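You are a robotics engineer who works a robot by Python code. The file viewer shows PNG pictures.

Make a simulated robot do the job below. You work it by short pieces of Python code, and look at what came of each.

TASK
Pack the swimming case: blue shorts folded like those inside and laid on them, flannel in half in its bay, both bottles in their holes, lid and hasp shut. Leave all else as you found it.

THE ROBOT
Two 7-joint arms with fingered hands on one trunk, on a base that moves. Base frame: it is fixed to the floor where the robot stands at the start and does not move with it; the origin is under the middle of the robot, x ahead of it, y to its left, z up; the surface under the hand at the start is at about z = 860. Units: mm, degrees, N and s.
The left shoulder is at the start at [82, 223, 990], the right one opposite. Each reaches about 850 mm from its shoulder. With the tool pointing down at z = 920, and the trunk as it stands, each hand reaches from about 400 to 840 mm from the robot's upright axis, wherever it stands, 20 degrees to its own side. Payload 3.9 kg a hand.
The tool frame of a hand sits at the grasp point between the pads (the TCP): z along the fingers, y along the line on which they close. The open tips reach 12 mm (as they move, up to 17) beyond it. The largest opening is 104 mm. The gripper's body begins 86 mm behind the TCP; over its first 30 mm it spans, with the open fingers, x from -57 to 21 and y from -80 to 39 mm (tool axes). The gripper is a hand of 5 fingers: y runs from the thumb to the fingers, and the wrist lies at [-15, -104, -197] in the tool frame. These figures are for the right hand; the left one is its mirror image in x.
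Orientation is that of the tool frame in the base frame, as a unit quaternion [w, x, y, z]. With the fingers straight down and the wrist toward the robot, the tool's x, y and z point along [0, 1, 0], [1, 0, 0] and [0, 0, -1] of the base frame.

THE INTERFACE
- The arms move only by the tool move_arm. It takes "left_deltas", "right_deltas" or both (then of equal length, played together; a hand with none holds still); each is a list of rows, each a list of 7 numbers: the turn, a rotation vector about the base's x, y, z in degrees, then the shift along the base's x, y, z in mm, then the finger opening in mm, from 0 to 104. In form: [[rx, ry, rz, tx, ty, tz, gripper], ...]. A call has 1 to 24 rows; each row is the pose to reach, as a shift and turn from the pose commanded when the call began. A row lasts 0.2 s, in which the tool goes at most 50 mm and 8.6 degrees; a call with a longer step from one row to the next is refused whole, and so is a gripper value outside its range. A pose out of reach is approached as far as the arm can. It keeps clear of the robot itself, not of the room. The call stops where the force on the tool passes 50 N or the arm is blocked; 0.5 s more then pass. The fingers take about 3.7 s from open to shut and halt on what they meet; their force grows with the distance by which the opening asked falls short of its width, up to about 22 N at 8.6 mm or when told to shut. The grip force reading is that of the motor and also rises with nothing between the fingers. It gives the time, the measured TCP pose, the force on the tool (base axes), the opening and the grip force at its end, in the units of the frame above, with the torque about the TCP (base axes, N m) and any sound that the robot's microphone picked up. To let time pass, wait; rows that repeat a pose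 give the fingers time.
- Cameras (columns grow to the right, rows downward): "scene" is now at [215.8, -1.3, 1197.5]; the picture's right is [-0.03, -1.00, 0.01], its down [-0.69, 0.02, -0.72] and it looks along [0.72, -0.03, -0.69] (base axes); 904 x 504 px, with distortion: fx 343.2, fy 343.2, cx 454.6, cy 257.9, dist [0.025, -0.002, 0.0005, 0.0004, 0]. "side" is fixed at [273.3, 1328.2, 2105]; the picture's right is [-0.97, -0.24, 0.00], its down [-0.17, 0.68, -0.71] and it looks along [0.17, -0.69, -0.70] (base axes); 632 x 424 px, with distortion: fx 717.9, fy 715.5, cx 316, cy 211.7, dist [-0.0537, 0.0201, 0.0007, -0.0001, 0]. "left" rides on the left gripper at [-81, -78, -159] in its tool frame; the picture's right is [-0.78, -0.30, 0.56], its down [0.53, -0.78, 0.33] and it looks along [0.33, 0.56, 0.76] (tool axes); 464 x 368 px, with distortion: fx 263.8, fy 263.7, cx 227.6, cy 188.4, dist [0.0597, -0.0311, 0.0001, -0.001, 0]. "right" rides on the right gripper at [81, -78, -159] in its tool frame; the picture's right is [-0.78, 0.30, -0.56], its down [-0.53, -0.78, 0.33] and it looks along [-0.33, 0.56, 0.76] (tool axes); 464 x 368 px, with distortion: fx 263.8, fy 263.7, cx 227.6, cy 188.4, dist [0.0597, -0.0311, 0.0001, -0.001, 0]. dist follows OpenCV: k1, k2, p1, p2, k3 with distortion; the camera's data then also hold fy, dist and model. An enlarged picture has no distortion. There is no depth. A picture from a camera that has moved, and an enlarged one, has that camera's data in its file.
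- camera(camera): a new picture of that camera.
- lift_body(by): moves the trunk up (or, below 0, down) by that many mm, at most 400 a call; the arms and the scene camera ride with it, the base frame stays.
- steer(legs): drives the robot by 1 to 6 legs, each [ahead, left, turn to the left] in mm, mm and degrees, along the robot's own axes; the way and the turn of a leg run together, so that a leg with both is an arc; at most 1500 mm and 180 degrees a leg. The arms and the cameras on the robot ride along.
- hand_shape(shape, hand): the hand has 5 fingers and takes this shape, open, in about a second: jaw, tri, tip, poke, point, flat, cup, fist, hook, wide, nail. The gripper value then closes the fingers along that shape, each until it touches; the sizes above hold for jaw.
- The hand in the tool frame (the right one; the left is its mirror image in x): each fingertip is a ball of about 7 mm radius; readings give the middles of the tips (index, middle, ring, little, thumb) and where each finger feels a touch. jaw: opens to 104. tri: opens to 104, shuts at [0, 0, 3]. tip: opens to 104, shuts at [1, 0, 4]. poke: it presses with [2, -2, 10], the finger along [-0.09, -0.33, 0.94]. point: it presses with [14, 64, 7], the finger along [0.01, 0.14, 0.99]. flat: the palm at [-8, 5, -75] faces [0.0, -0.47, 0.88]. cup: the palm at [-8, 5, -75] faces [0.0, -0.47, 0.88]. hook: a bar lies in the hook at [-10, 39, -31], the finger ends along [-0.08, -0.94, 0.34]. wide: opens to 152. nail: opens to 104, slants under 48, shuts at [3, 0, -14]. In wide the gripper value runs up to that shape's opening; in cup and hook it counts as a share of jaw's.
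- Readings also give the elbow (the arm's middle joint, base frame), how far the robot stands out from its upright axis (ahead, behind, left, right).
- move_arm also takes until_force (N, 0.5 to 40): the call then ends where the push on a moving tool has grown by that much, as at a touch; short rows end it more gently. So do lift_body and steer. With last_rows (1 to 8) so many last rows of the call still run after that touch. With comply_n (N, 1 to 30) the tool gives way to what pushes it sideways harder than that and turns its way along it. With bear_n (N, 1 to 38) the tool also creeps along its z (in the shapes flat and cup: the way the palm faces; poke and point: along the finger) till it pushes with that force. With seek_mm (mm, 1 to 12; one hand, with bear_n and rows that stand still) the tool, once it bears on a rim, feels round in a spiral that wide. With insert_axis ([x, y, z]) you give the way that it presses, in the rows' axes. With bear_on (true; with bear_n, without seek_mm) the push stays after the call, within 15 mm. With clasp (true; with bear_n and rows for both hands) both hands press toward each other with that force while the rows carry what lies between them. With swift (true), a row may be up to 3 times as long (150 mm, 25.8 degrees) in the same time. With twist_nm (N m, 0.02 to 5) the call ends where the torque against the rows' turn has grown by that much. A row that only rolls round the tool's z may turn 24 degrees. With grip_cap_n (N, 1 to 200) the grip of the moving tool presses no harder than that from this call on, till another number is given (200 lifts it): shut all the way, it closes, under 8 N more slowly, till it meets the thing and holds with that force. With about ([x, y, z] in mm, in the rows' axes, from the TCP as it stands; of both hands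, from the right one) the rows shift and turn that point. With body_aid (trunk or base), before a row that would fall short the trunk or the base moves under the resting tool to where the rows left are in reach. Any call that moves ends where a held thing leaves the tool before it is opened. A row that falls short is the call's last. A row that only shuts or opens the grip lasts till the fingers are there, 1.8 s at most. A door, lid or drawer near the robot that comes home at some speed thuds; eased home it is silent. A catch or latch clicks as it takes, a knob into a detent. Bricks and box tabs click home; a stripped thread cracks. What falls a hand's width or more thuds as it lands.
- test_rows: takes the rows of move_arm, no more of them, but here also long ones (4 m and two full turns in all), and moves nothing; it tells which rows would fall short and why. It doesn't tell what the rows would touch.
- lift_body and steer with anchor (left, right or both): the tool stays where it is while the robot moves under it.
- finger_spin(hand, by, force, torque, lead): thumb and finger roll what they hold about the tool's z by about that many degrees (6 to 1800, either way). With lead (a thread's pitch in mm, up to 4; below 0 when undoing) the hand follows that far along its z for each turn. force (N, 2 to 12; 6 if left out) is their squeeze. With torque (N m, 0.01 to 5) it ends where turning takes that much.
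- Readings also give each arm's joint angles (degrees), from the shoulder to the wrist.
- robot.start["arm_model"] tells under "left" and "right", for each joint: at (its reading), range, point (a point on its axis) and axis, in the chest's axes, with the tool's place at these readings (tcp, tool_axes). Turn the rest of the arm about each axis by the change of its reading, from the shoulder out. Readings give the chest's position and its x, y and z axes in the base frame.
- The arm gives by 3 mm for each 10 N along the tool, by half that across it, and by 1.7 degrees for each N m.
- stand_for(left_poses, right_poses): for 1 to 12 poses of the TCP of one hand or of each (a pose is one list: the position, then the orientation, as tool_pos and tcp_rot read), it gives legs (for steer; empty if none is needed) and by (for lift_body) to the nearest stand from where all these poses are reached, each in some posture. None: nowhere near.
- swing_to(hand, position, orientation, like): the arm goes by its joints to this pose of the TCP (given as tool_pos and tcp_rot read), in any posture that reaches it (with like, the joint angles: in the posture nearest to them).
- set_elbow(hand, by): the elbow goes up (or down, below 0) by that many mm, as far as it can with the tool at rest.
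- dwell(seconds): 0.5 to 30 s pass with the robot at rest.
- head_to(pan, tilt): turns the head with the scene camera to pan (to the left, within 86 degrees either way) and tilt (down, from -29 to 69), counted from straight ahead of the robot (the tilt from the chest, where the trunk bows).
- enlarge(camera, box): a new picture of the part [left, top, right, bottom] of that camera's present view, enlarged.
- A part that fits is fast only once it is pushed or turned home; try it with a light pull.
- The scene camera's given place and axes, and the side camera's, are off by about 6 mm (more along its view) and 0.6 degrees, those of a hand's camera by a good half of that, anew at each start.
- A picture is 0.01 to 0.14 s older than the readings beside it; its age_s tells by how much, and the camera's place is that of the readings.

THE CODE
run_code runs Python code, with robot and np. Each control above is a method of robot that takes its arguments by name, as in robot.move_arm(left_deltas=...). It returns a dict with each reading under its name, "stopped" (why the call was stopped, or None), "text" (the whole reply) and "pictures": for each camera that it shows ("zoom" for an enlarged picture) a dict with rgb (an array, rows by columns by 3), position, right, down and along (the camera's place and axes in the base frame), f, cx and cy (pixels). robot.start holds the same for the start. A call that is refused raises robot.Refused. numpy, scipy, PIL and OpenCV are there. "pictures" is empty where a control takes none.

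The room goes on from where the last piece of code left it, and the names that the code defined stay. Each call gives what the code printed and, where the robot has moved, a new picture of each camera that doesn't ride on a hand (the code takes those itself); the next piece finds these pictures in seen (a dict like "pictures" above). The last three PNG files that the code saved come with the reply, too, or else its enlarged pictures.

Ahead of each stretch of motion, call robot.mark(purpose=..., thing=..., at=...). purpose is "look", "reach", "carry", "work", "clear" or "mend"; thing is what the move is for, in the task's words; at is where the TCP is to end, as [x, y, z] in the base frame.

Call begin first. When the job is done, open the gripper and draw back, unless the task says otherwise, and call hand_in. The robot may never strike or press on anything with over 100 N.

Request:
begin()

```text
The code runs in /workdir/runs/start0.
time: 0.0
left_tool_pos: [340.2, 349.2, 1074.9]
left_tcp_rot: [0.0, 0.707, 0.707, -0.001]
left_contact_force: [0.0, 0.0, 0.0]
left_wrist_torque: [0.0, 0.0, 0.0]
left_width: 103.6
left_grasp_force: 0.1
left_shape: jaw
left_fingertips: [[-6.1, 57.3, 3.3], [12.1, 58.7, 3.4], [28.1, 60.2, -0.4], [43.3, 57.9, -18.7], [0.8, -59.2, 1.5]]
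left_joint angles: [36.0, 107.0, 32.9, 119.9, 112.5, -95.5, 38.1]
left_elbow: [59.0, 533.0, 1095.0]
right_tool_pos: [437.2, 6.8, 1053.9]
right_tcp_rot: [0.0, 0.708, 0.706, -0.001]
right_contact_force: [0.0, 0.0, 0.0]
right_wrist_torque: [0.0, 0.0, 0.0]
right_width: 103.6
right_grasp_force: 0.2
right_shape: jaw
right_fingertips: [[5.7, 58.7, 2.7], [-10.4, 59.3, 4.6], [-28.3, 59.1, -0.9], [-42.1, 56.4, -19.1], [-1.4, -59.3, 2.8]]
right_joint angles: [144.8, 18.4, -82.9, 103.9, -85.0, 97.1, -93.9]
right_elbow: [323.0, -308.0, 1197.0]
trunk travel left (down, up): [-123.0, 268.0]
robot x, y, heading: [1.1, -2.8, 0.1]
stands out: [510.0, 440.0, 610.0, 360.0]
chest position: [44.3, 1.6, 999.5]
chest axes: [[0.9674, -0.0004, -0.2533], [0.0, 1.0, -0.0016], [0.2533, 0.0016, 0.9674]]
head pan, tilt: [-2.0, 29.2]
at 0 s; pictures: scene, side
```

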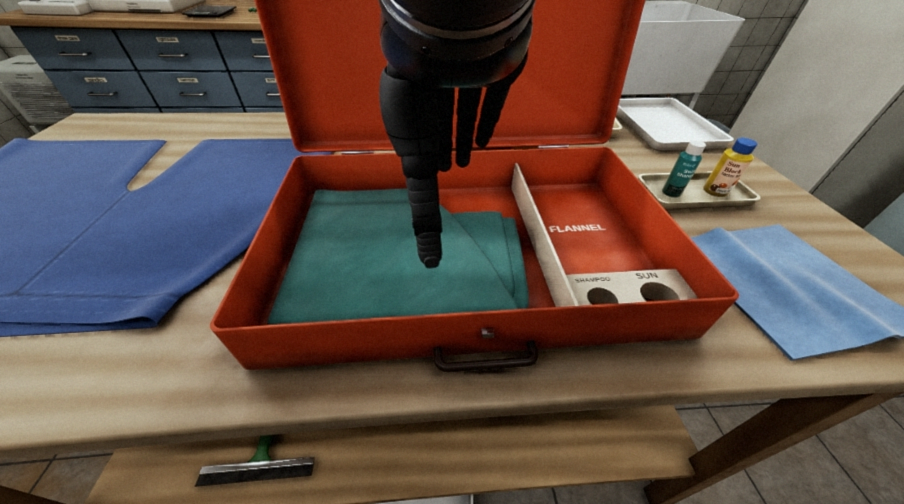

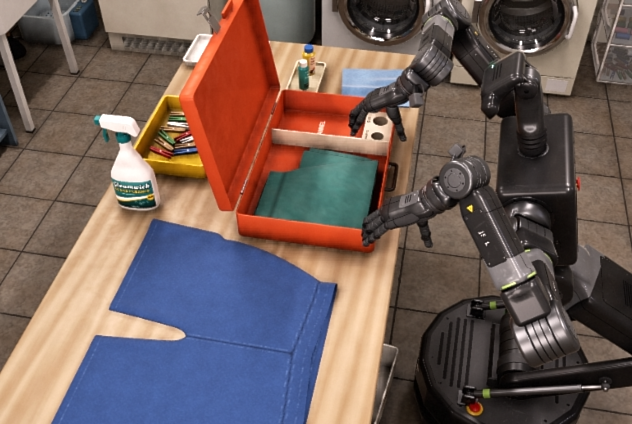

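```python
import numpy as np, cv2, json
from PIL import Image
print(robot.start.keys())
for k,v in robot.start['pictures'].items():
    print(k, {a:(b if a!='rgb' else b.shape) for a,b in v.items()})
print(robot.start['arm_model'])
def save(p,name,scale=1):
    im=Image.fromarray(np.asarray(p['rgb']).astype(np.uint8))
    if scale!=1: im=im.resize((int(im.width*scale),int(im.height*scale)),Image.LANCZOS)
    im.save(name)
r=robot.enlarge(camera='side',box=[220,110,420,260]); print(r['text']); z1=r['pictures']['zoom']; save(z1,'z1.png')
print({a:(b if a!='rgb' else b.shape) for a,b in z1.items()})
r=robot.camera(camera='left'); L0=r['pictures']['left']; save(L0,'l.png',2)
r=robot.camera(camera='right'); R0=r['pictures']['right']; save(R0,'r.png',2)
```

```text
dict_keys(['stopped', 'text', 'time', 'left_tool_pos', 'left_tcp_rot', 'left_contact_force', 'left_wrist_torque', 'left_width', 'left_grasp_force', 'left_shape', 'left_fingertips', 'left_joint angles', 'left_elbow', 'right_tool_pos', 'right_tcp_rot', 'right_contact_force', 'right_wrist_torque', 'right_width', 'right_grasp_force', 'right_shape', 'right_fingertips', 'right_joint angles', 'right_elbow', 'trunk travel left (down, up)', 'robot x, y, heading', 'stands out', 'chest position', 'chest axes', 'head pan, tilt', 'pictures', 'arm_model'])
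scene {'position': array([ 215.8,   -1.3, 1197.5]), 'right': array([-0.0337, -0.9994,  0.0105]), 'down': array([-0.6931,  0.0158, -0.7207]), 'along': array([ 0.7201, -0.0315, -0.6932]), 'f': 343.2, 'cx': 454.6, 'cy': 257.9, 'fy': 343.2, 'dist': array([ 0.025 , -0.002 ,  0.0005,  0.0004,  0.    ]), 'model': 'radial', 'age_s': 0.03, 'rgb': (504, 904, 3)}
right {'position': array([ 360. ,   87.8, 1212.2]), 'right': array([ 0.2968, -0.7759,  0.5566]), 'down': array([-0.7783, -0.5342, -0.3296]), 'along': array([ 0.5531, -0.3354, -0.7626]), 'f': 263.8, 'cx': 227.6, 'cy': 188.4, 'fy': 263.7, 'dist': array([ 0.0597, -0.0311,  0.0001, -0.001 ,  0.    ]), 'model': 'radial', 'age_s': 0.027, 'rgb': (368, 464, 3)}
left {'position': array([ 262.6,  268.1, 1233.4]), 'right': array([-0.2962, -0.7773, -0.555 ]), 'down': array([-0.7779,  0.5335, -0.3321]), 'along': array([ 0.5542,  0.3334, -0.7626]), 'f': 263.8, 'cx': 227.6, 'cy': 188.4, 'fy': 263.7, 'dist': array([ 0.0597, -0.0311,  0.0001, -0.001 ,  0.    ]), 'model': 'radial', 'age_s': 0.039, 'rgb': (368, 464, 3)}
side {'position': array([ 273.3, 1328.2, 2105. ]), 'right': array([-0.9717, -0.2362,  0.    ]), 'down': array([-0.1656,  0.6811, -0.7133]), 'along': array([ 0.1685, -0.6931, -0.7009]), 'f': 717.9, 'cx': 316.0, 'cy': 211.7, 'fy': 715.5, 'dist': array([-0.0537,  0.0201,  0.0007, -0.0001,  0.    ]), 'model': 'radial', 'age_s': 0.095, 'rgb': (424, 632, 3)}
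{'left': {'at': [35.95, 107.03, 32.88, 119.86, 112.47, -95.53, 38.11], 'range': [[-66.0, 170.0], [-23.0, 147.0], [-147.0, 147.0], [2.0, 144.0], [-164.0, 164.0], [-115.0, 115.0], [-172.0, 172.0]], 'point': [[38.7, 151.9, 0.6], [38.6, 221.4, 0.7], [21.7, 315.4, 24.2], [-10.4, 531.3, 97.1], [30.0, 486.8, 175.5], [114.4, 360.4, 314.0], [157.5, 360.4, 279.9]], 'axis': [[0.0004, -1.0, -0.0016], [0.8089, -0.0006, 0.588], [0.1726, -0.9557, -0.2384], [0.9112, 0.2469, -0.3298], [-0.4104, 0.6148, -0.6735], [-0.3821, -0.7865, -0.4852], [-0.7846, -0.0014, 0.62]], 'slides': [False, False, False, False, False, False, False], 'tcp': [265.4, 345.7, 149.7], 'tool_axes': [[-0.0007, 1.0, 0.0013], [0.9673, 0.0004, 0.2535], [0.2535, 0.0014, -0.9673]]}, 'right': {'at': [144.78, 18.41, -82.93, 103.9, -85.04, 97.12, -93.91], 'range': [[-66.0, 170.0], [-23.0, 147.0], [-147.0, 147.0], [2.0, 144.0], [-164.0, 164.0], [-115.0, 115.0], [-172.0, 172.0]], 'point': [[38.8, -155.2, 0.2], [38.8, -224.7, 0.0], [92.5, -255.8, 76.2], [219.4, -309.6, 260.6], [225.1, -215.5, 290.1], [214.0, -12.0, 317.4], [257.1, -11.9, 283.2]], 'axis': [[0.0004, -1.0, -0.0016], [0.8176, 0.0012, -0.5757], [0.5464, -0.3168, 0.7753], [-0.8338, -0.118, 0.5394], [-0.0542, 0.9897, 0.1328], [-0.6195, 0.071, -0.7818], [0.7838, 0.0009, -0.621]], 'slides': [False, False, False, False, False, False, False], 'tcp': [364.8, 3.3, 152.9], 'tool_axes': [[0.001, 1.0, 0.0027], [0.9677, -0.0016, 0.2522], [0.2522, 0.0024, -0.9677]]}}
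2.79 times; it has an f, cx and cy of its own
{'position': array([ 273.3, 1328.2, 2105. ]), 'right': array([-0.9717, -0.2362,  0.    ]), 'down': array([-0.1656,  0.6811, -0.7133]), 'along': array([ 0.1685, -0.6931, -0.7009]), 'f': 2005.2, 'cx': 304.6, 'cy': 285.7, 'age_s': 0.095, 'rgb': (421, 632, 3)}
at 0 s; pictures: z1.png, l.png, r.png
```

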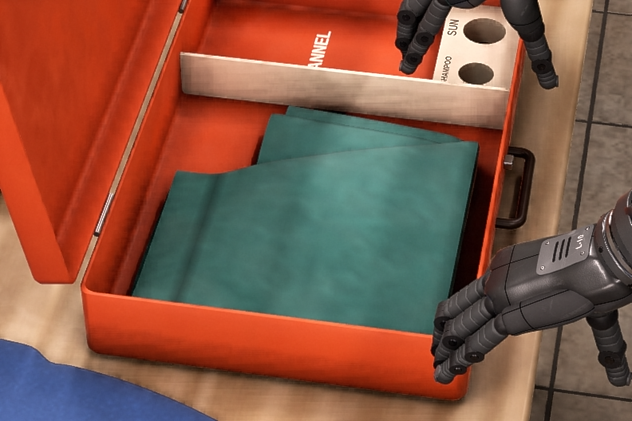

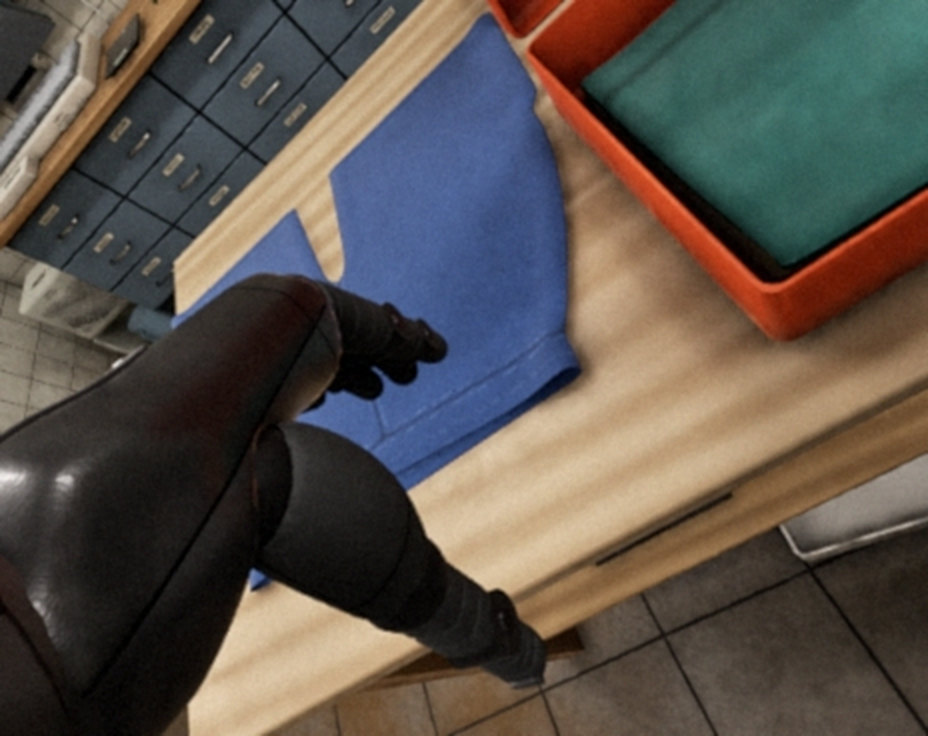

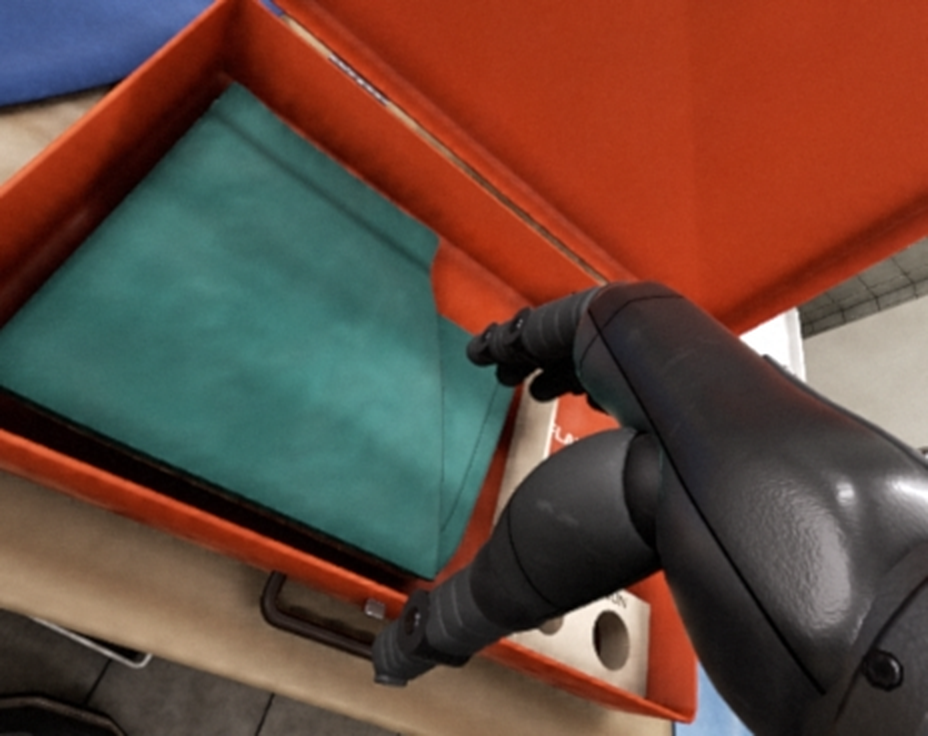

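```python
def zoom(cam,box,name,scale=1):
    r=robot.enlarge(camera=cam,box=box); z=r['pictures']['zoom']; save(z,name,scale); return z
za=zoom('scene',[240,150,560,350],'a.png')
zb=zoom('side',[20,200,360,424],'b.png',1.5)
zc=zoom('scene',[620,110,904,370],'c.png')
```

```text
at 0 s; pictures: a.png, b.png, c.png
```

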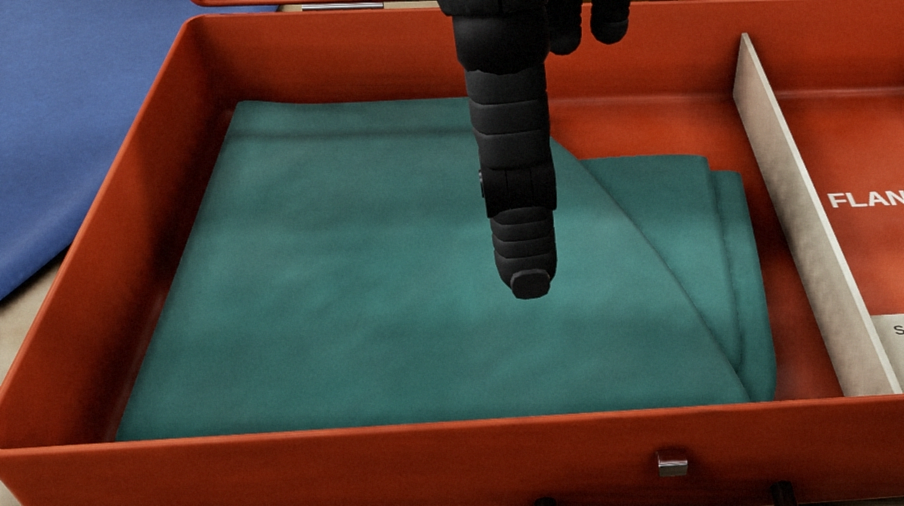

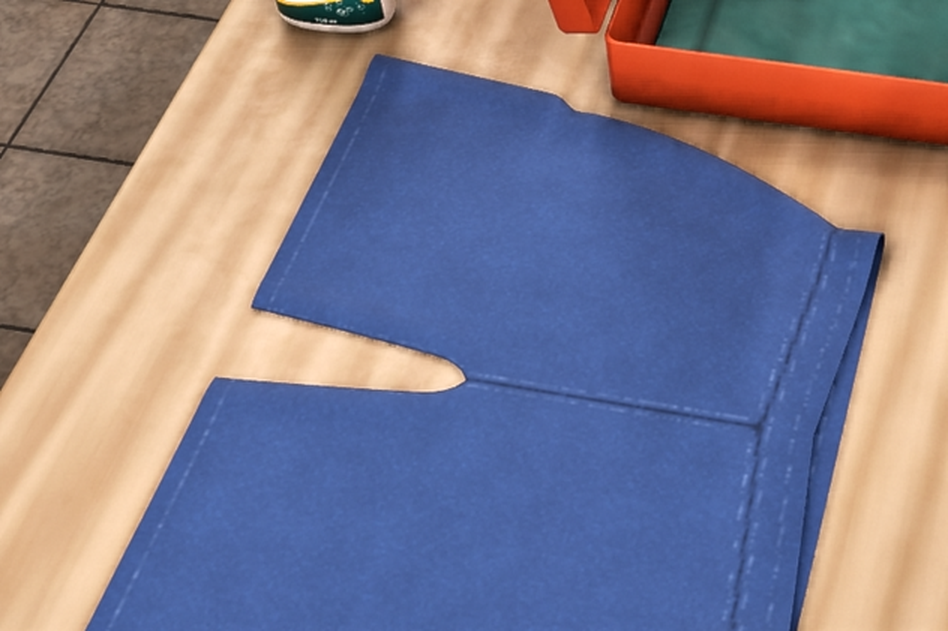

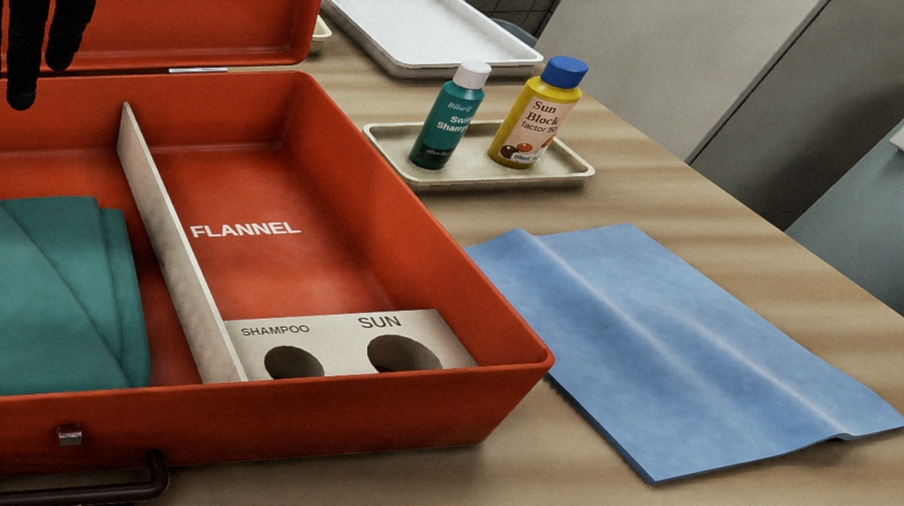

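```python
def Kd(p):
    f=p['f']; fy=p.get('fy',f)
    K=np.array([[f,0,p['cx']],[0,fy,p['cy']],[0,0,1.]])
    d=np.array(p['dist'],float) if 'dist' in p else np.zeros(5)
    return K,d
def Rm(p): return np.array([p['right'],p['down'],p['along']],float)
def ray(p,u,v):
    K,d=Kd(p)
    x=cv2.undistortPoints(np.array([[[u,v]]],float),K,d)[0,0]
    r=Rm(p).T@np.array([x[0],x[1],1.]); return np.array(p['position'],float), r/np.linalg.norm(r)
def onz(p,u,v,z=860):
    o,r=ray(p,u,v); return o+r*(z-o[2])/r[2]
def proj(p,P):
    P=np.atleast_2d(np.array(P,float)); K,d=Kd(p)
    c=(P-np.array(p['position']))@Rm(p).T
    x=c[:,0]/c[:,2]; y=c[:,1]/c[:,2]; r2=x*x+y*y
    rad=1+d[0]*r2+d[1]*r2**2+d[4]*r2**3
    xd=x*rad+2*d[2]*x*y+d[3]*(r2+2*x*x); yd=y*rad+d[2]*(r2+2*y*y)+2*d[3]*x*y
    uv=np.stack([K[0,0]*xd+K[0,2],K[1,1]*yd+K[1,2]],1)
    uv[(c[:,2]<=0)|(r2>4)]=-1e4
    return uv
def tri(*obs):
    A=np.zeros((3,3)); b=np.zeros(3); rs=[]
    for p,u,v in obs:
        o,r=ray(p,u,v); M=np.eye(3)-np.outer(r,r); A+=M; b+=M@o; rs.append((o,M))
    X=np.linalg.solve(A,b)
    return X.round(1),[round(float(np.linalg.norm(M@(X-o))),1) for o,M in rs]
def ortho(p,xr,yr,z=860,s=1.0,name=None,grid=50):
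    # picture: up=+x, left=+y
    xs=np.arange(xr[1],xr[0],-1/s); ys=np.arange(yr[1],yr[0],-1/s)
    X,Y=np.meshgrid(xs,ys,indexing='ij')
    uv=proj(p,np.stack([X.ravel(),Y.ravel(),np.full(X.size,z)],1)).astype(np.float32)
    im=cv2.remap(np.asarray(p['rgb']).astype(np.uint8),uv[:,0].reshape(X.shape),uv[:,1].reshape(X.shape),cv2.INTER_CUBIC)
    raw=im.copy()
    if grid:
        ov=im.copy()
        for x in range(int(np.ceil(xr[0]/grid))*grid,xr[1],grid):
            r=int((xr[1]-x)*s); cv2.line(ov,(0,r),(im.shape[1],r),(255,255,255),1)
        for y in range(int(np.ceil(yr[0]/grid))*grid,yr[1],grid):
            c=int((yr[1]-y)*s); cv2.line(ov,(c,0),(c,im.shape[0]),(255,255,255),1)
        im=cv2.addWeighted(im,0.75,ov,0.25,0)
        for x in range(int(np.ceil(xr[0]/grid))*grid,xr[1],grid):
            r=int((xr[1]-x)*s); cv2.putText(im,str(x),(2,r-2),0,0.38,(255,255,0),1)
        for y in range(int(np.ceil(yr[0]/grid))*grid,yr[1],grid):
            c=int((yr[1]-y)*s); cv2.putText(im,str(y),(c+2,10),0,0.38,(255,255,0),1)
    if name: Image.fromarray(im).save(name)
    return raw
S0=robot.start['pictures']['scene']; D0=robot.start['pictures']['side']
ortho(S0,(250,1000),(-700,950),860,0.8,'a.png')
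ortho(D0,(250,1000),(-700,950),860,0.8,'b.png')
None
```

```text
at 0 s; pictures: a.png, b.png
```

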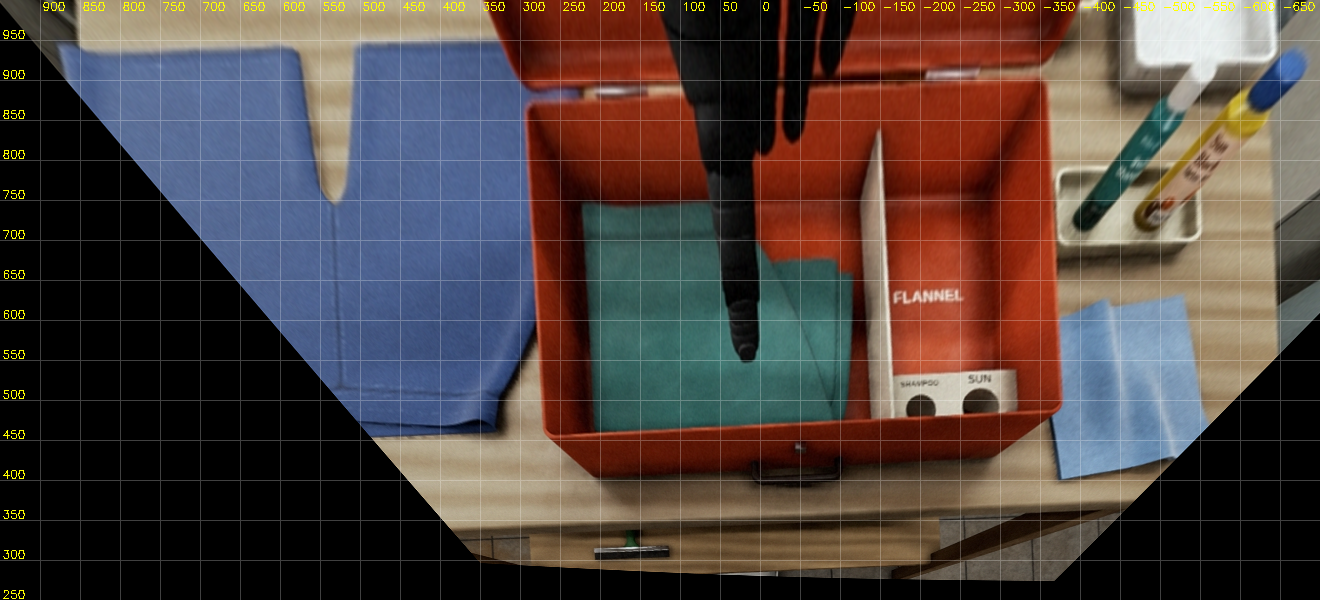

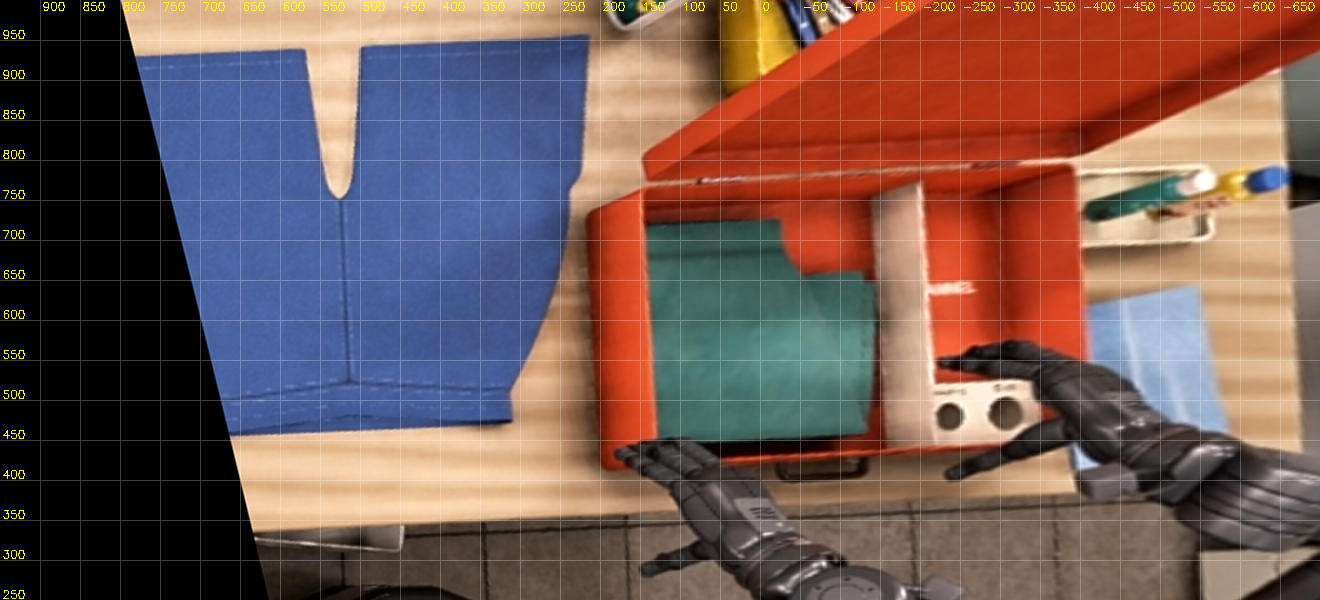

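```python
zg_side=zoom('side',[245,135,395,235],'a.png',2)
zg_right=zoom('right',[0,20,340,310],'b.png',2.5)
zlid=zoom('side',[160,0,360,134],'c.png',2)
print(zg_right['rgb'].shape, zg_side['rgb'].shape)
```

```text
(374, 464, 3) (421, 632, 3)
at 0 s; pictures: a.png, b.png, c.png
```

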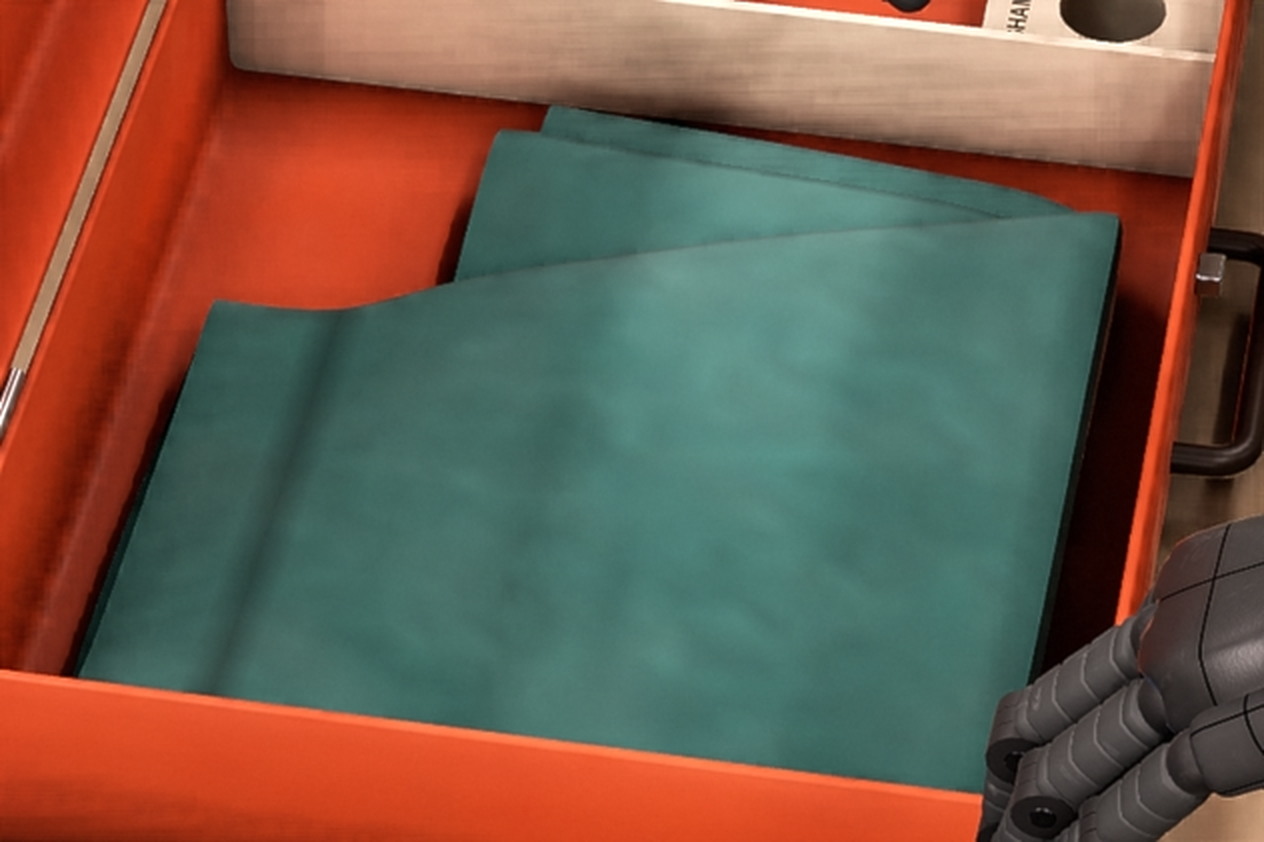

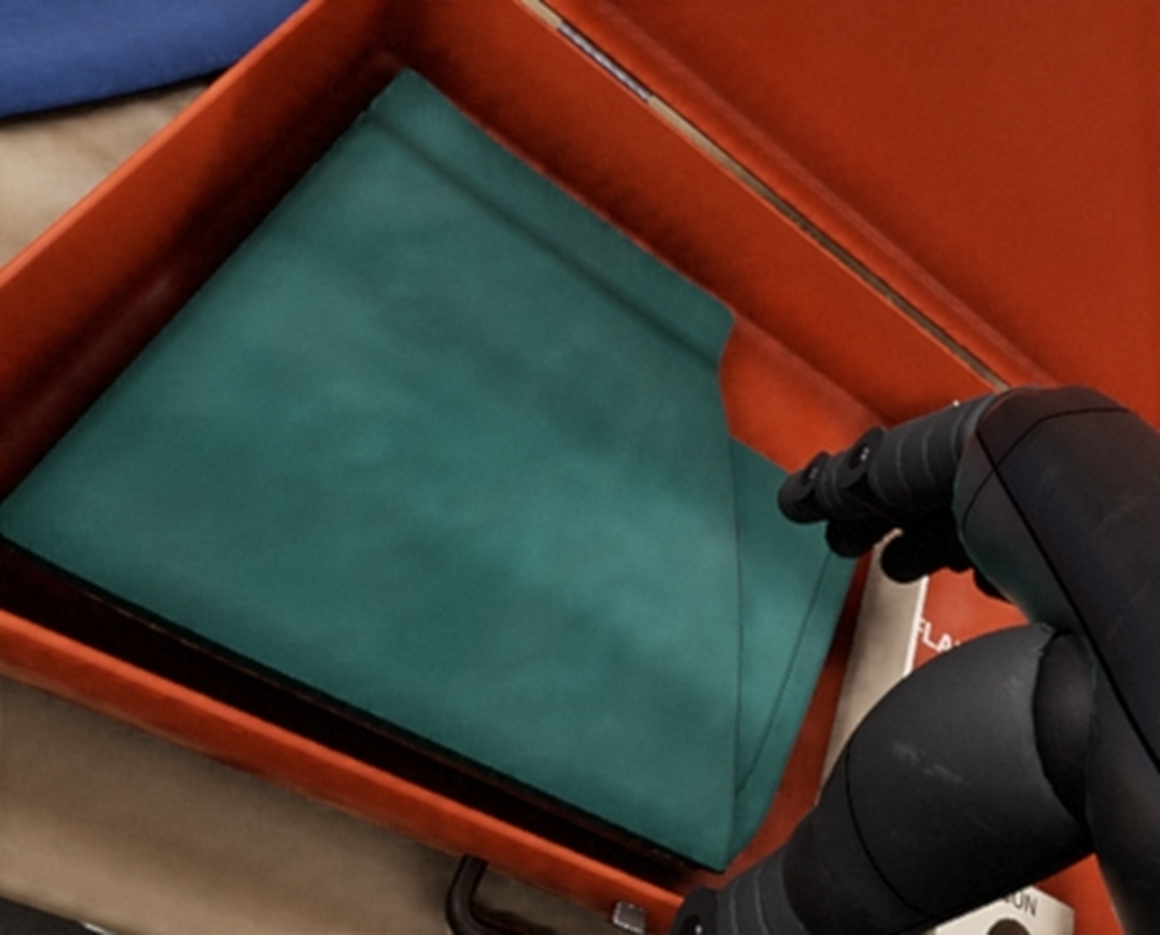

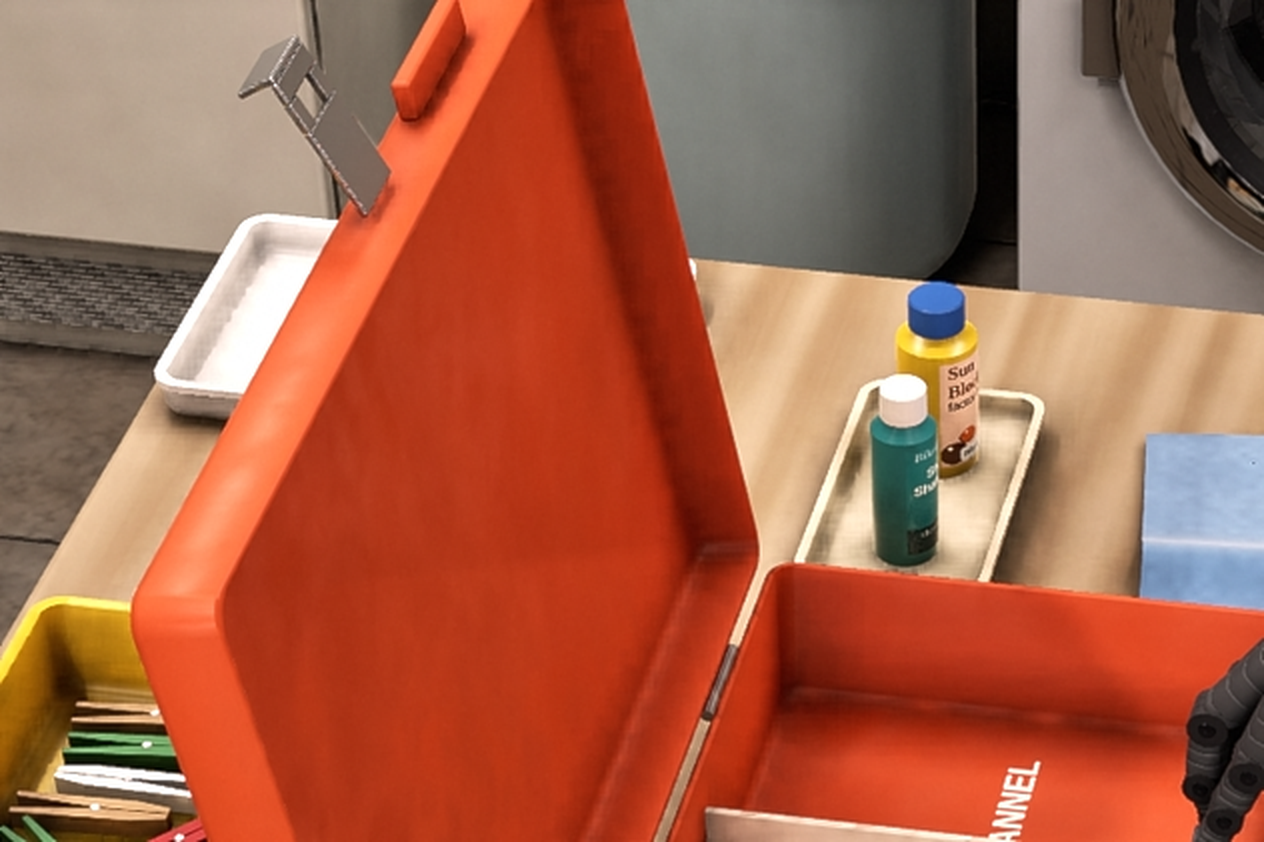

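```python
def o(p,u,v,s=1): return (p,(u+0.5)/s-0.5,(v+0.5)/s-0.5)
print('green waist right corner',tri(o(zg_side,214,301,2),o(zg_right,735,315,2.5)))
print('green fold right corner',tri(o(zg_side,1118,215,2),o(zg_right,724,868,2.5)))
print('green leg top corner',tri(o(zg_side,499,130,2),o(za,706,156)))
print('green leg bottom corner',tri(o(zg_side,551,106,2),o(za,742,172)))
print('green waist left corner',tri(o(za,238,101),o(zg_right,406,68,2.5)))
for z in (870,880,890):
    print(z,onz(*o(zg_right,406,68,2.5),z=z).round(),onz(*o(zg_right,0,528,2.5),z=z).round(),onz(*o(zg_right,735,315,2.5),z=z).round(),onz(*o(zg_right,724,868,2.5),z=z).round())
print('rim near-left',tri(o(S0,214,328),o(L0,770,288,2)))
print('rim far-left',tri(o(S0,297,156),o(L0,532,50,2),o(z1,84,288)))
print('rim far-right',tri(o(zc,303,72),o(zlid,776,566,2)))
print('rim near-right',tri(o(zc,552,362),o(R0,692,718,2)))
print('staple',tri(o(za,673,463),o(zg_side,1211,272,2),o(zg_right,628,915,2.5)))
print('shampoo cap',tri(o(zc,475,66),o(zlid,904,387,2)))
print('sun cap',tri(o(zc,568,64),o(zlid,937,296,2)))
print('crotch',tri(o(S0,129,190),o(zb,465,380,1.5),o(L0,335,283,2)))
print('waist R',tri(o(S0,158,325),o(zb,884,235,1.5),o(L0,581,372,2)))
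print('hem R outer',tri(o(zb,376,55,1.5),o(L0,487,14,2)))
print('hem R inner',tri(o(S0,204,140),o(zb,252,305,1.5),o(L0,331,175,2)))
print('hem L inner',tri(o(S0,165,141),o(zb,216,378,1.5),o(L0,295,210,2)))
print('hem L outer',tri(o(S0,17,139),o(L0,171,325,2)))
```

```text
green waist right corner (array([715.4,   5.3, 885.6]), [1.8, 1.8])
green fold right corner (array([449.6, -89.3, 895. ]), [3.6, 3.6])
green leg top corner (array([649.9, -93.6, 883.1]), [4.6, 4.6])
green leg bottom corner (array([ 638.3, -114.3,  879. ]), [4.3, 4.3])
green waist left corner (array([695.5, 198.2, 893.4]), [2.8, 2.8])
870 [722. 204. 870.] [444. 185. 870.] [730.   3. 870.] [ 453. -102.  870.]
880 [712. 201. 880.] [441. 183. 880.] [719.   5. 880.] [450. -96. 880.]
890 [701. 197. 890.] [439. 180. 890.] [708.   7. 890.] [447. -91. 890.]
rim near-left (array([408.3, 207.3, 932.4]), [2.7, 2.7])
rim far-left (array([727. , 222.2, 935.6]), [4.5, 3.5, 5.1])
rim far-right (array([ 762. , -284.7,  931.1]), [3.8, 3.8])
rim near-right (array([ 432.4, -296.6,  932.8]), [2.9, 2.9])
staple (array([413. , -47. , 911.5]), [6.3, 6.5, 1.4])
shampoo cap (array([ 735.9, -415.7,  948.2]), [3.8, 3.8])
sun cap (array([ 741.3, -499.9,  946.7]), [3.7, 3.7])
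crotch (array([746.9, 532.1, 864.5]), [3.8, 3.4, 1.2])
waist R (array([464.8, 323.9, 868.2]), [6.2, 7.3, 3.2])
hem R outer (array([952.6, 220.5, 863.5]), [1.2, 1.2])
hem R inner (array([938.7, 500. , 861.1]), [2.3, 1.4, 2.0])
hem L inner (array([932.6, 572.8, 862.9]), [4.1, 2.6, 2.6])
hem L outer (array([926.8, 853.6, 865.9]), [0.2, 0.2])
at 0 s; pictures: none, as the robot has not moved
```

```python
robot.mark(purpose='look',thing='blue shorts',at=[340,349,1075])
r=robot.head_to(pan=48,tilt=29); print(r['text'])
S1=robot.camera(camera='scene')['pictures']['scene']
ortho(S1,(200,1100),(100,1100),862,1.0,'a.png')
zd=zoom('side',[340,250,632,424],'b.png',1.5)
```

```text
time: 1.6
left_tool_pos: [340.3, 349.3, 1074.6]
left_tcp_rot: [0.001, 0.707, 0.707, -0.002]
left_contact_force: [0.0, 0.1, 0.0]
left_wrist_torque: [-0.01, 0.02, -0.01]
left_width: 103.6
left_grasp_force: 0.1
left_shape: jaw
left_fingertips: [[-6.1, 57.3, 3.3], [12.1, 58.7, 3.4], [28.1, 60.2, -0.4], [43.3, 57.9, -18.7], [0.8, -59.2, 1.5]]
left_joint angles: [35.9, 107.0, 32.8, 119.8, 112.5, -95.5, 38.1]
left_elbow: [59.0, 533.0, 1095.0]
right_tool_pos: [437.2, 6.9, 1053.8]
right_tcp_rot: [-0.001, 0.708, 0.706, -0.002]
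right_contact_force: [0.0, -0.1, 0.0]
right_wrist_torque: [0.01, 0.0, 0.01]
right_width: 103.6
right_grasp_force: 0.2
right_shape: jaw
right_fingertips: [[5.7, 58.7, 2.7], [-10.4, 59.3, 4.6], [-28.3, 59.1, -0.9], [-42.1, 56.4, -19.1], [-1.4, -59.3, 2.8]]
right_joint angles: [144.8, 18.4, -82.9, 103.8, -85.0, 97.2, -94.0]
right_elbow: [323.0, -307.0, 1197.0]
trunk travel left (down, up): [-123.0, 268.0]
robot x, y, heading: [1.1, -2.8, 0.1]
stands out: [510.0, 440.0, 610.0, 360.0]
chest position: [44.3, 1.7, 999.5]
chest axes: [[0.9674, -0.0004, -0.2533], [0.0, 1.0, -0.0017], [0.2533, 0.0016, 0.9674]]
head pan, tilt: [48.1, 29.0]
at 2 s; pictures: scene, side, a.png, b.png
```

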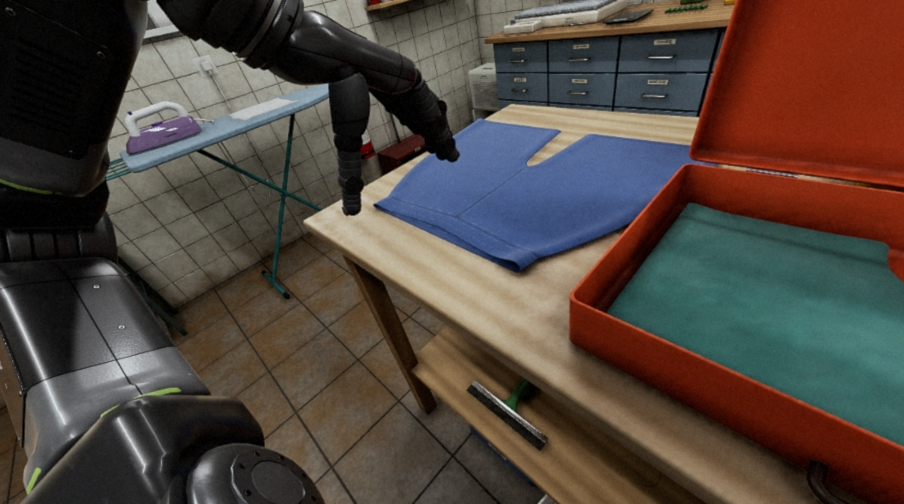

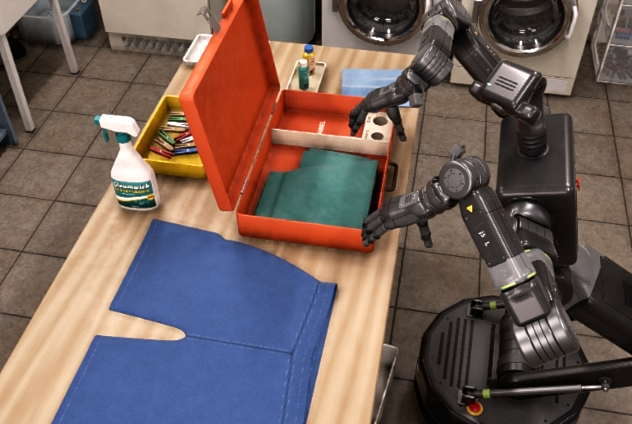

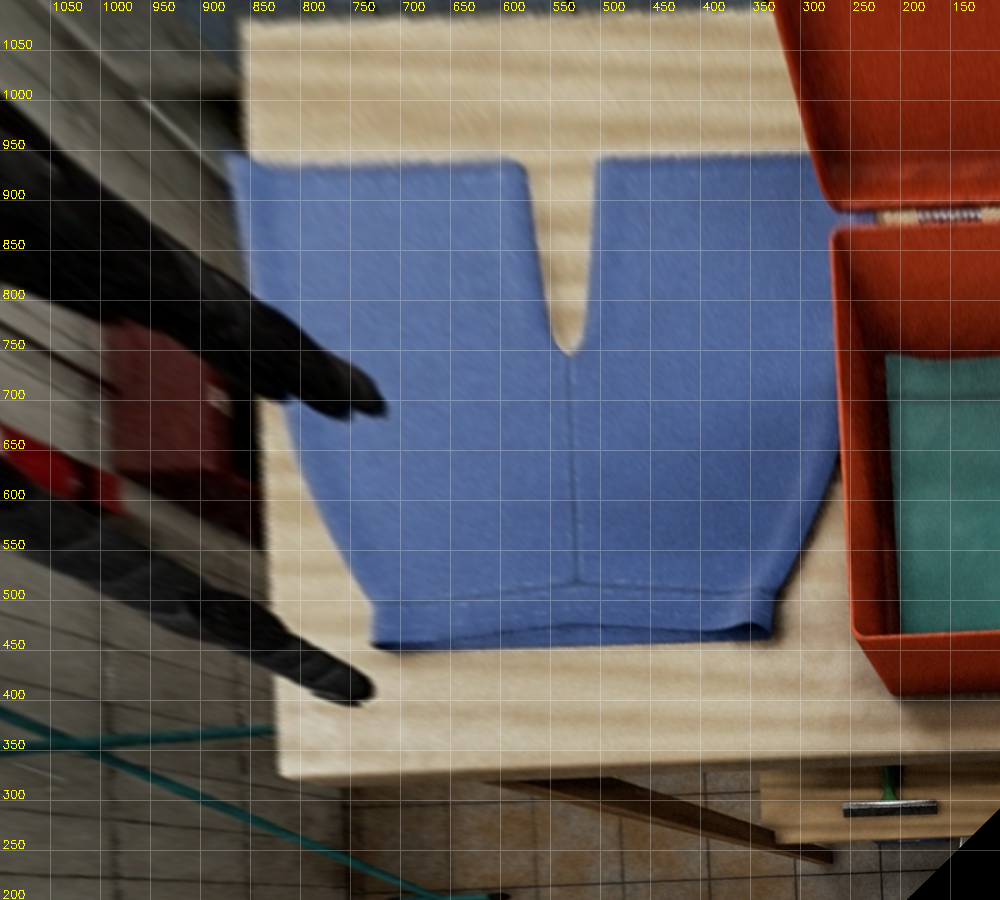

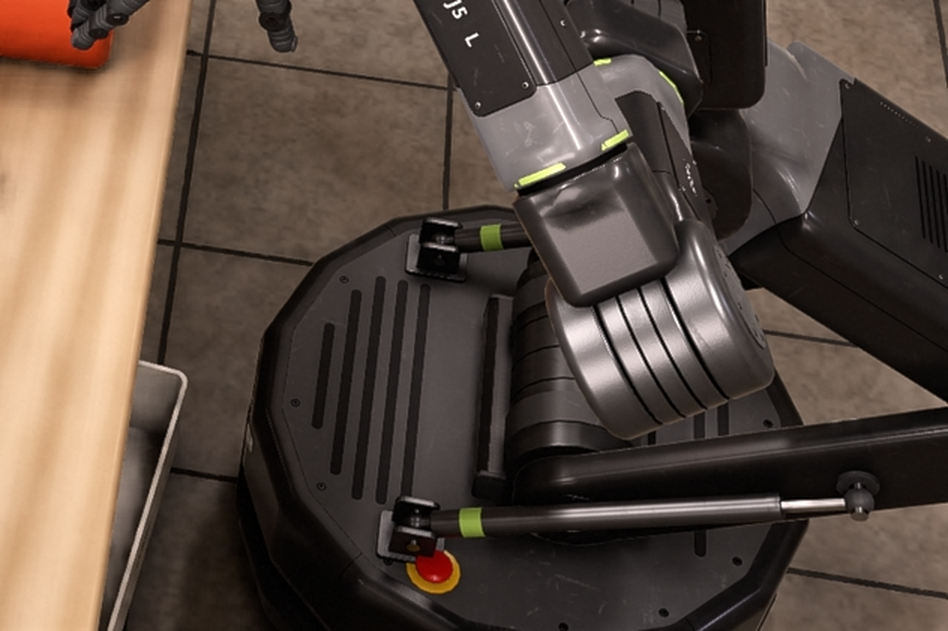

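```python
from scipy.spatial.transform import Rotation as Rot
print('leg foot',onz(S1,428,413,0).round(), onz(S1,437,402,0).round())
print('shelf corner',tri(o(S1,411,372),o(S0,113,450)), 'squeegee ends',tri(o(S1,470,386),o(S0,197,477)),tri(o(S1,546,441),o(S0,313,466)))
print('tub corner',tri(o(zd,186,375,1.5),o(R0,147,663,2)))
for z in (0,200,250,300,350): print(z,'base front',onz(*o(zd,252,420,1.5),z=z).round(),'base right',onz(*o(zd,480,206,1.5),z=z).round())
print('table corner NL',onz(S1,304,222).round(),'FL',onz(S1,511,104).round())
def quat(R):
    q=Rot.from_matrix(R).as_quat(); return [float(q[3]),float(q[0]),float(q[1]),float(q[2])]
def mat(q): return Rot.from_quat([q[1],q[2],q[3],q[0]]).as_matrix()
RD=np.array([[0,1,0],[1,0,0],[0,0,-1.]]).T
def Rz(a): return Rot.from_euler('z',a,degrees=True).as_matrix()
def Rx(a): return Rot.from_euler('x',a,degrees=True).as_matrix()
def Ry(a): return Rot.from_euler('y',a,degrees=True).as_matrix()
def pose(p,R): return list(map(float,p))+quat(R)
for yawL,yawR in ((0,0),(-90,90),(-60,60),(-45,90)):
    try:
        r=robot.stand_for(left_poses=[pose([900,840,865],Rz(yawL)@RD),pose([920,240,875],Rz(yawL)@RD)],right_poses=[pose([480,715,865],Rz(yawR)@RD),pose([490,325,875],Rz(yawR)@RD)])
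        print(yawL,yawR,r['text'])
    except Exception as e: print(e)
```

```text
leg foot [371. 759.   0.] [422. 765.   0.]
shelf corner (array([ 227.4,  112.9, 1105.5]), [36.3, 36.3]) squeegee ends (array([461.6, 560.2, 291.3]), [0.2, 0.2]) (array([474.2, 307.6, 302.4]), [5.9, 5.9])
tub corner (array([335.3, -63.7, 130.6]), [1.5, 1.5])
0 base front [ 260. -115.    0.] base right [  41. -471.    0.]
200 base front [261.  22. 200.] base right [  63. -300.  200.]
250 base front [261.  56. 250.] base right [  69. -257.  250.]
300 base front [262.  90. 300.] base right [  74. -214.  300.]
350 base front [262. 125. 350.] base right [  80. -172.  350.]
table corner NL [324. 814. 860.] FL [1080.  859.  860.]
0 0 legs: None
by: None
-90 90 legs: None
by: None
-60 60 legs: None
by: None
-45 90 legs: None
by: None
at 2 s; pictures: scene, side
```

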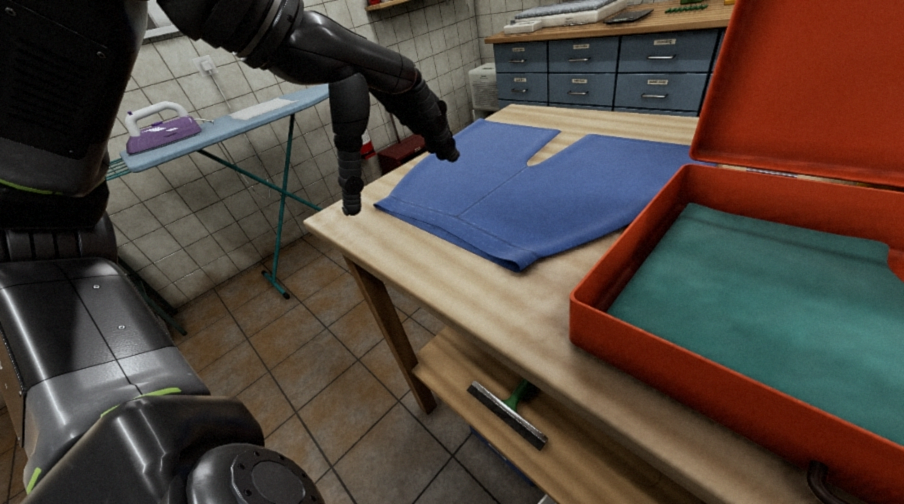

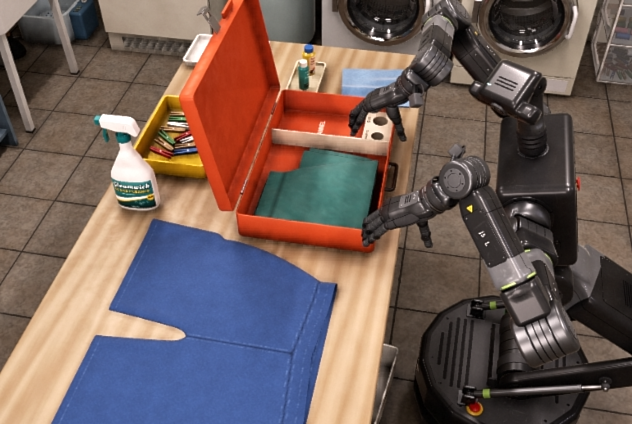

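```python
print('board foot',onz(S1,288,298,0).round(),onz(S1,264,273,0).round(),onz(S1,186,333,0).round())
print('wall base',onz(S1,175,307,0).round(),onz(S1,250,272,0).round(),onz(S1,300,238,0).round())
for z in (800,850,900): print(z,'board top',onz(S1,128,172,z).round(),onz(S1,328,97,z).round(),onz(S1,122,152,z).round())
print('shelf corner',onz(S1,411,372,285).round(),onz(S1,530,482,285).round(),'tub',onz(S1,546,496,130).round(), onz(S0,440,497,130).round(),onz(S0,470,497,130).round())
print('red box',onz(S1,378,155,200).round(),onz(S1,385,175,0).round())
ortho(S1,(-600,1800),(0,2400),0,0.4,'a.png',grid=200)
zz=zoom('scene',[80,40,520,400],'b.png',1.3)
```

```text
board foot [ 249. 1892.    0.] [ 234. 2277.    0.] [-246. 2127.    0.]
wall base [-256. 2451.    0.] [ 174. 2379.    0.] [ 555. 2458.    0.]
800 board top [  31. 2229.  800.] [1076. 2286.  800.] [  33. 2765.  800.]
850 board top [  50. 1963.  850.] [ 966. 2013.  850.] [  52. 2433.  850.]
900 board top [  69. 1698.  900.] [ 856. 1741.  900.] [  71. 2101.  900.]
shelf corner [374. 740. 285.] [388. 290. 285.] tub [425. 278. 130.] [435.  18. 130.] [433. -59. 130.]
red box [1460. 2688.  200.] [1479. 2724.    0.]
at 2 s; pictures: a.png, b.png
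```

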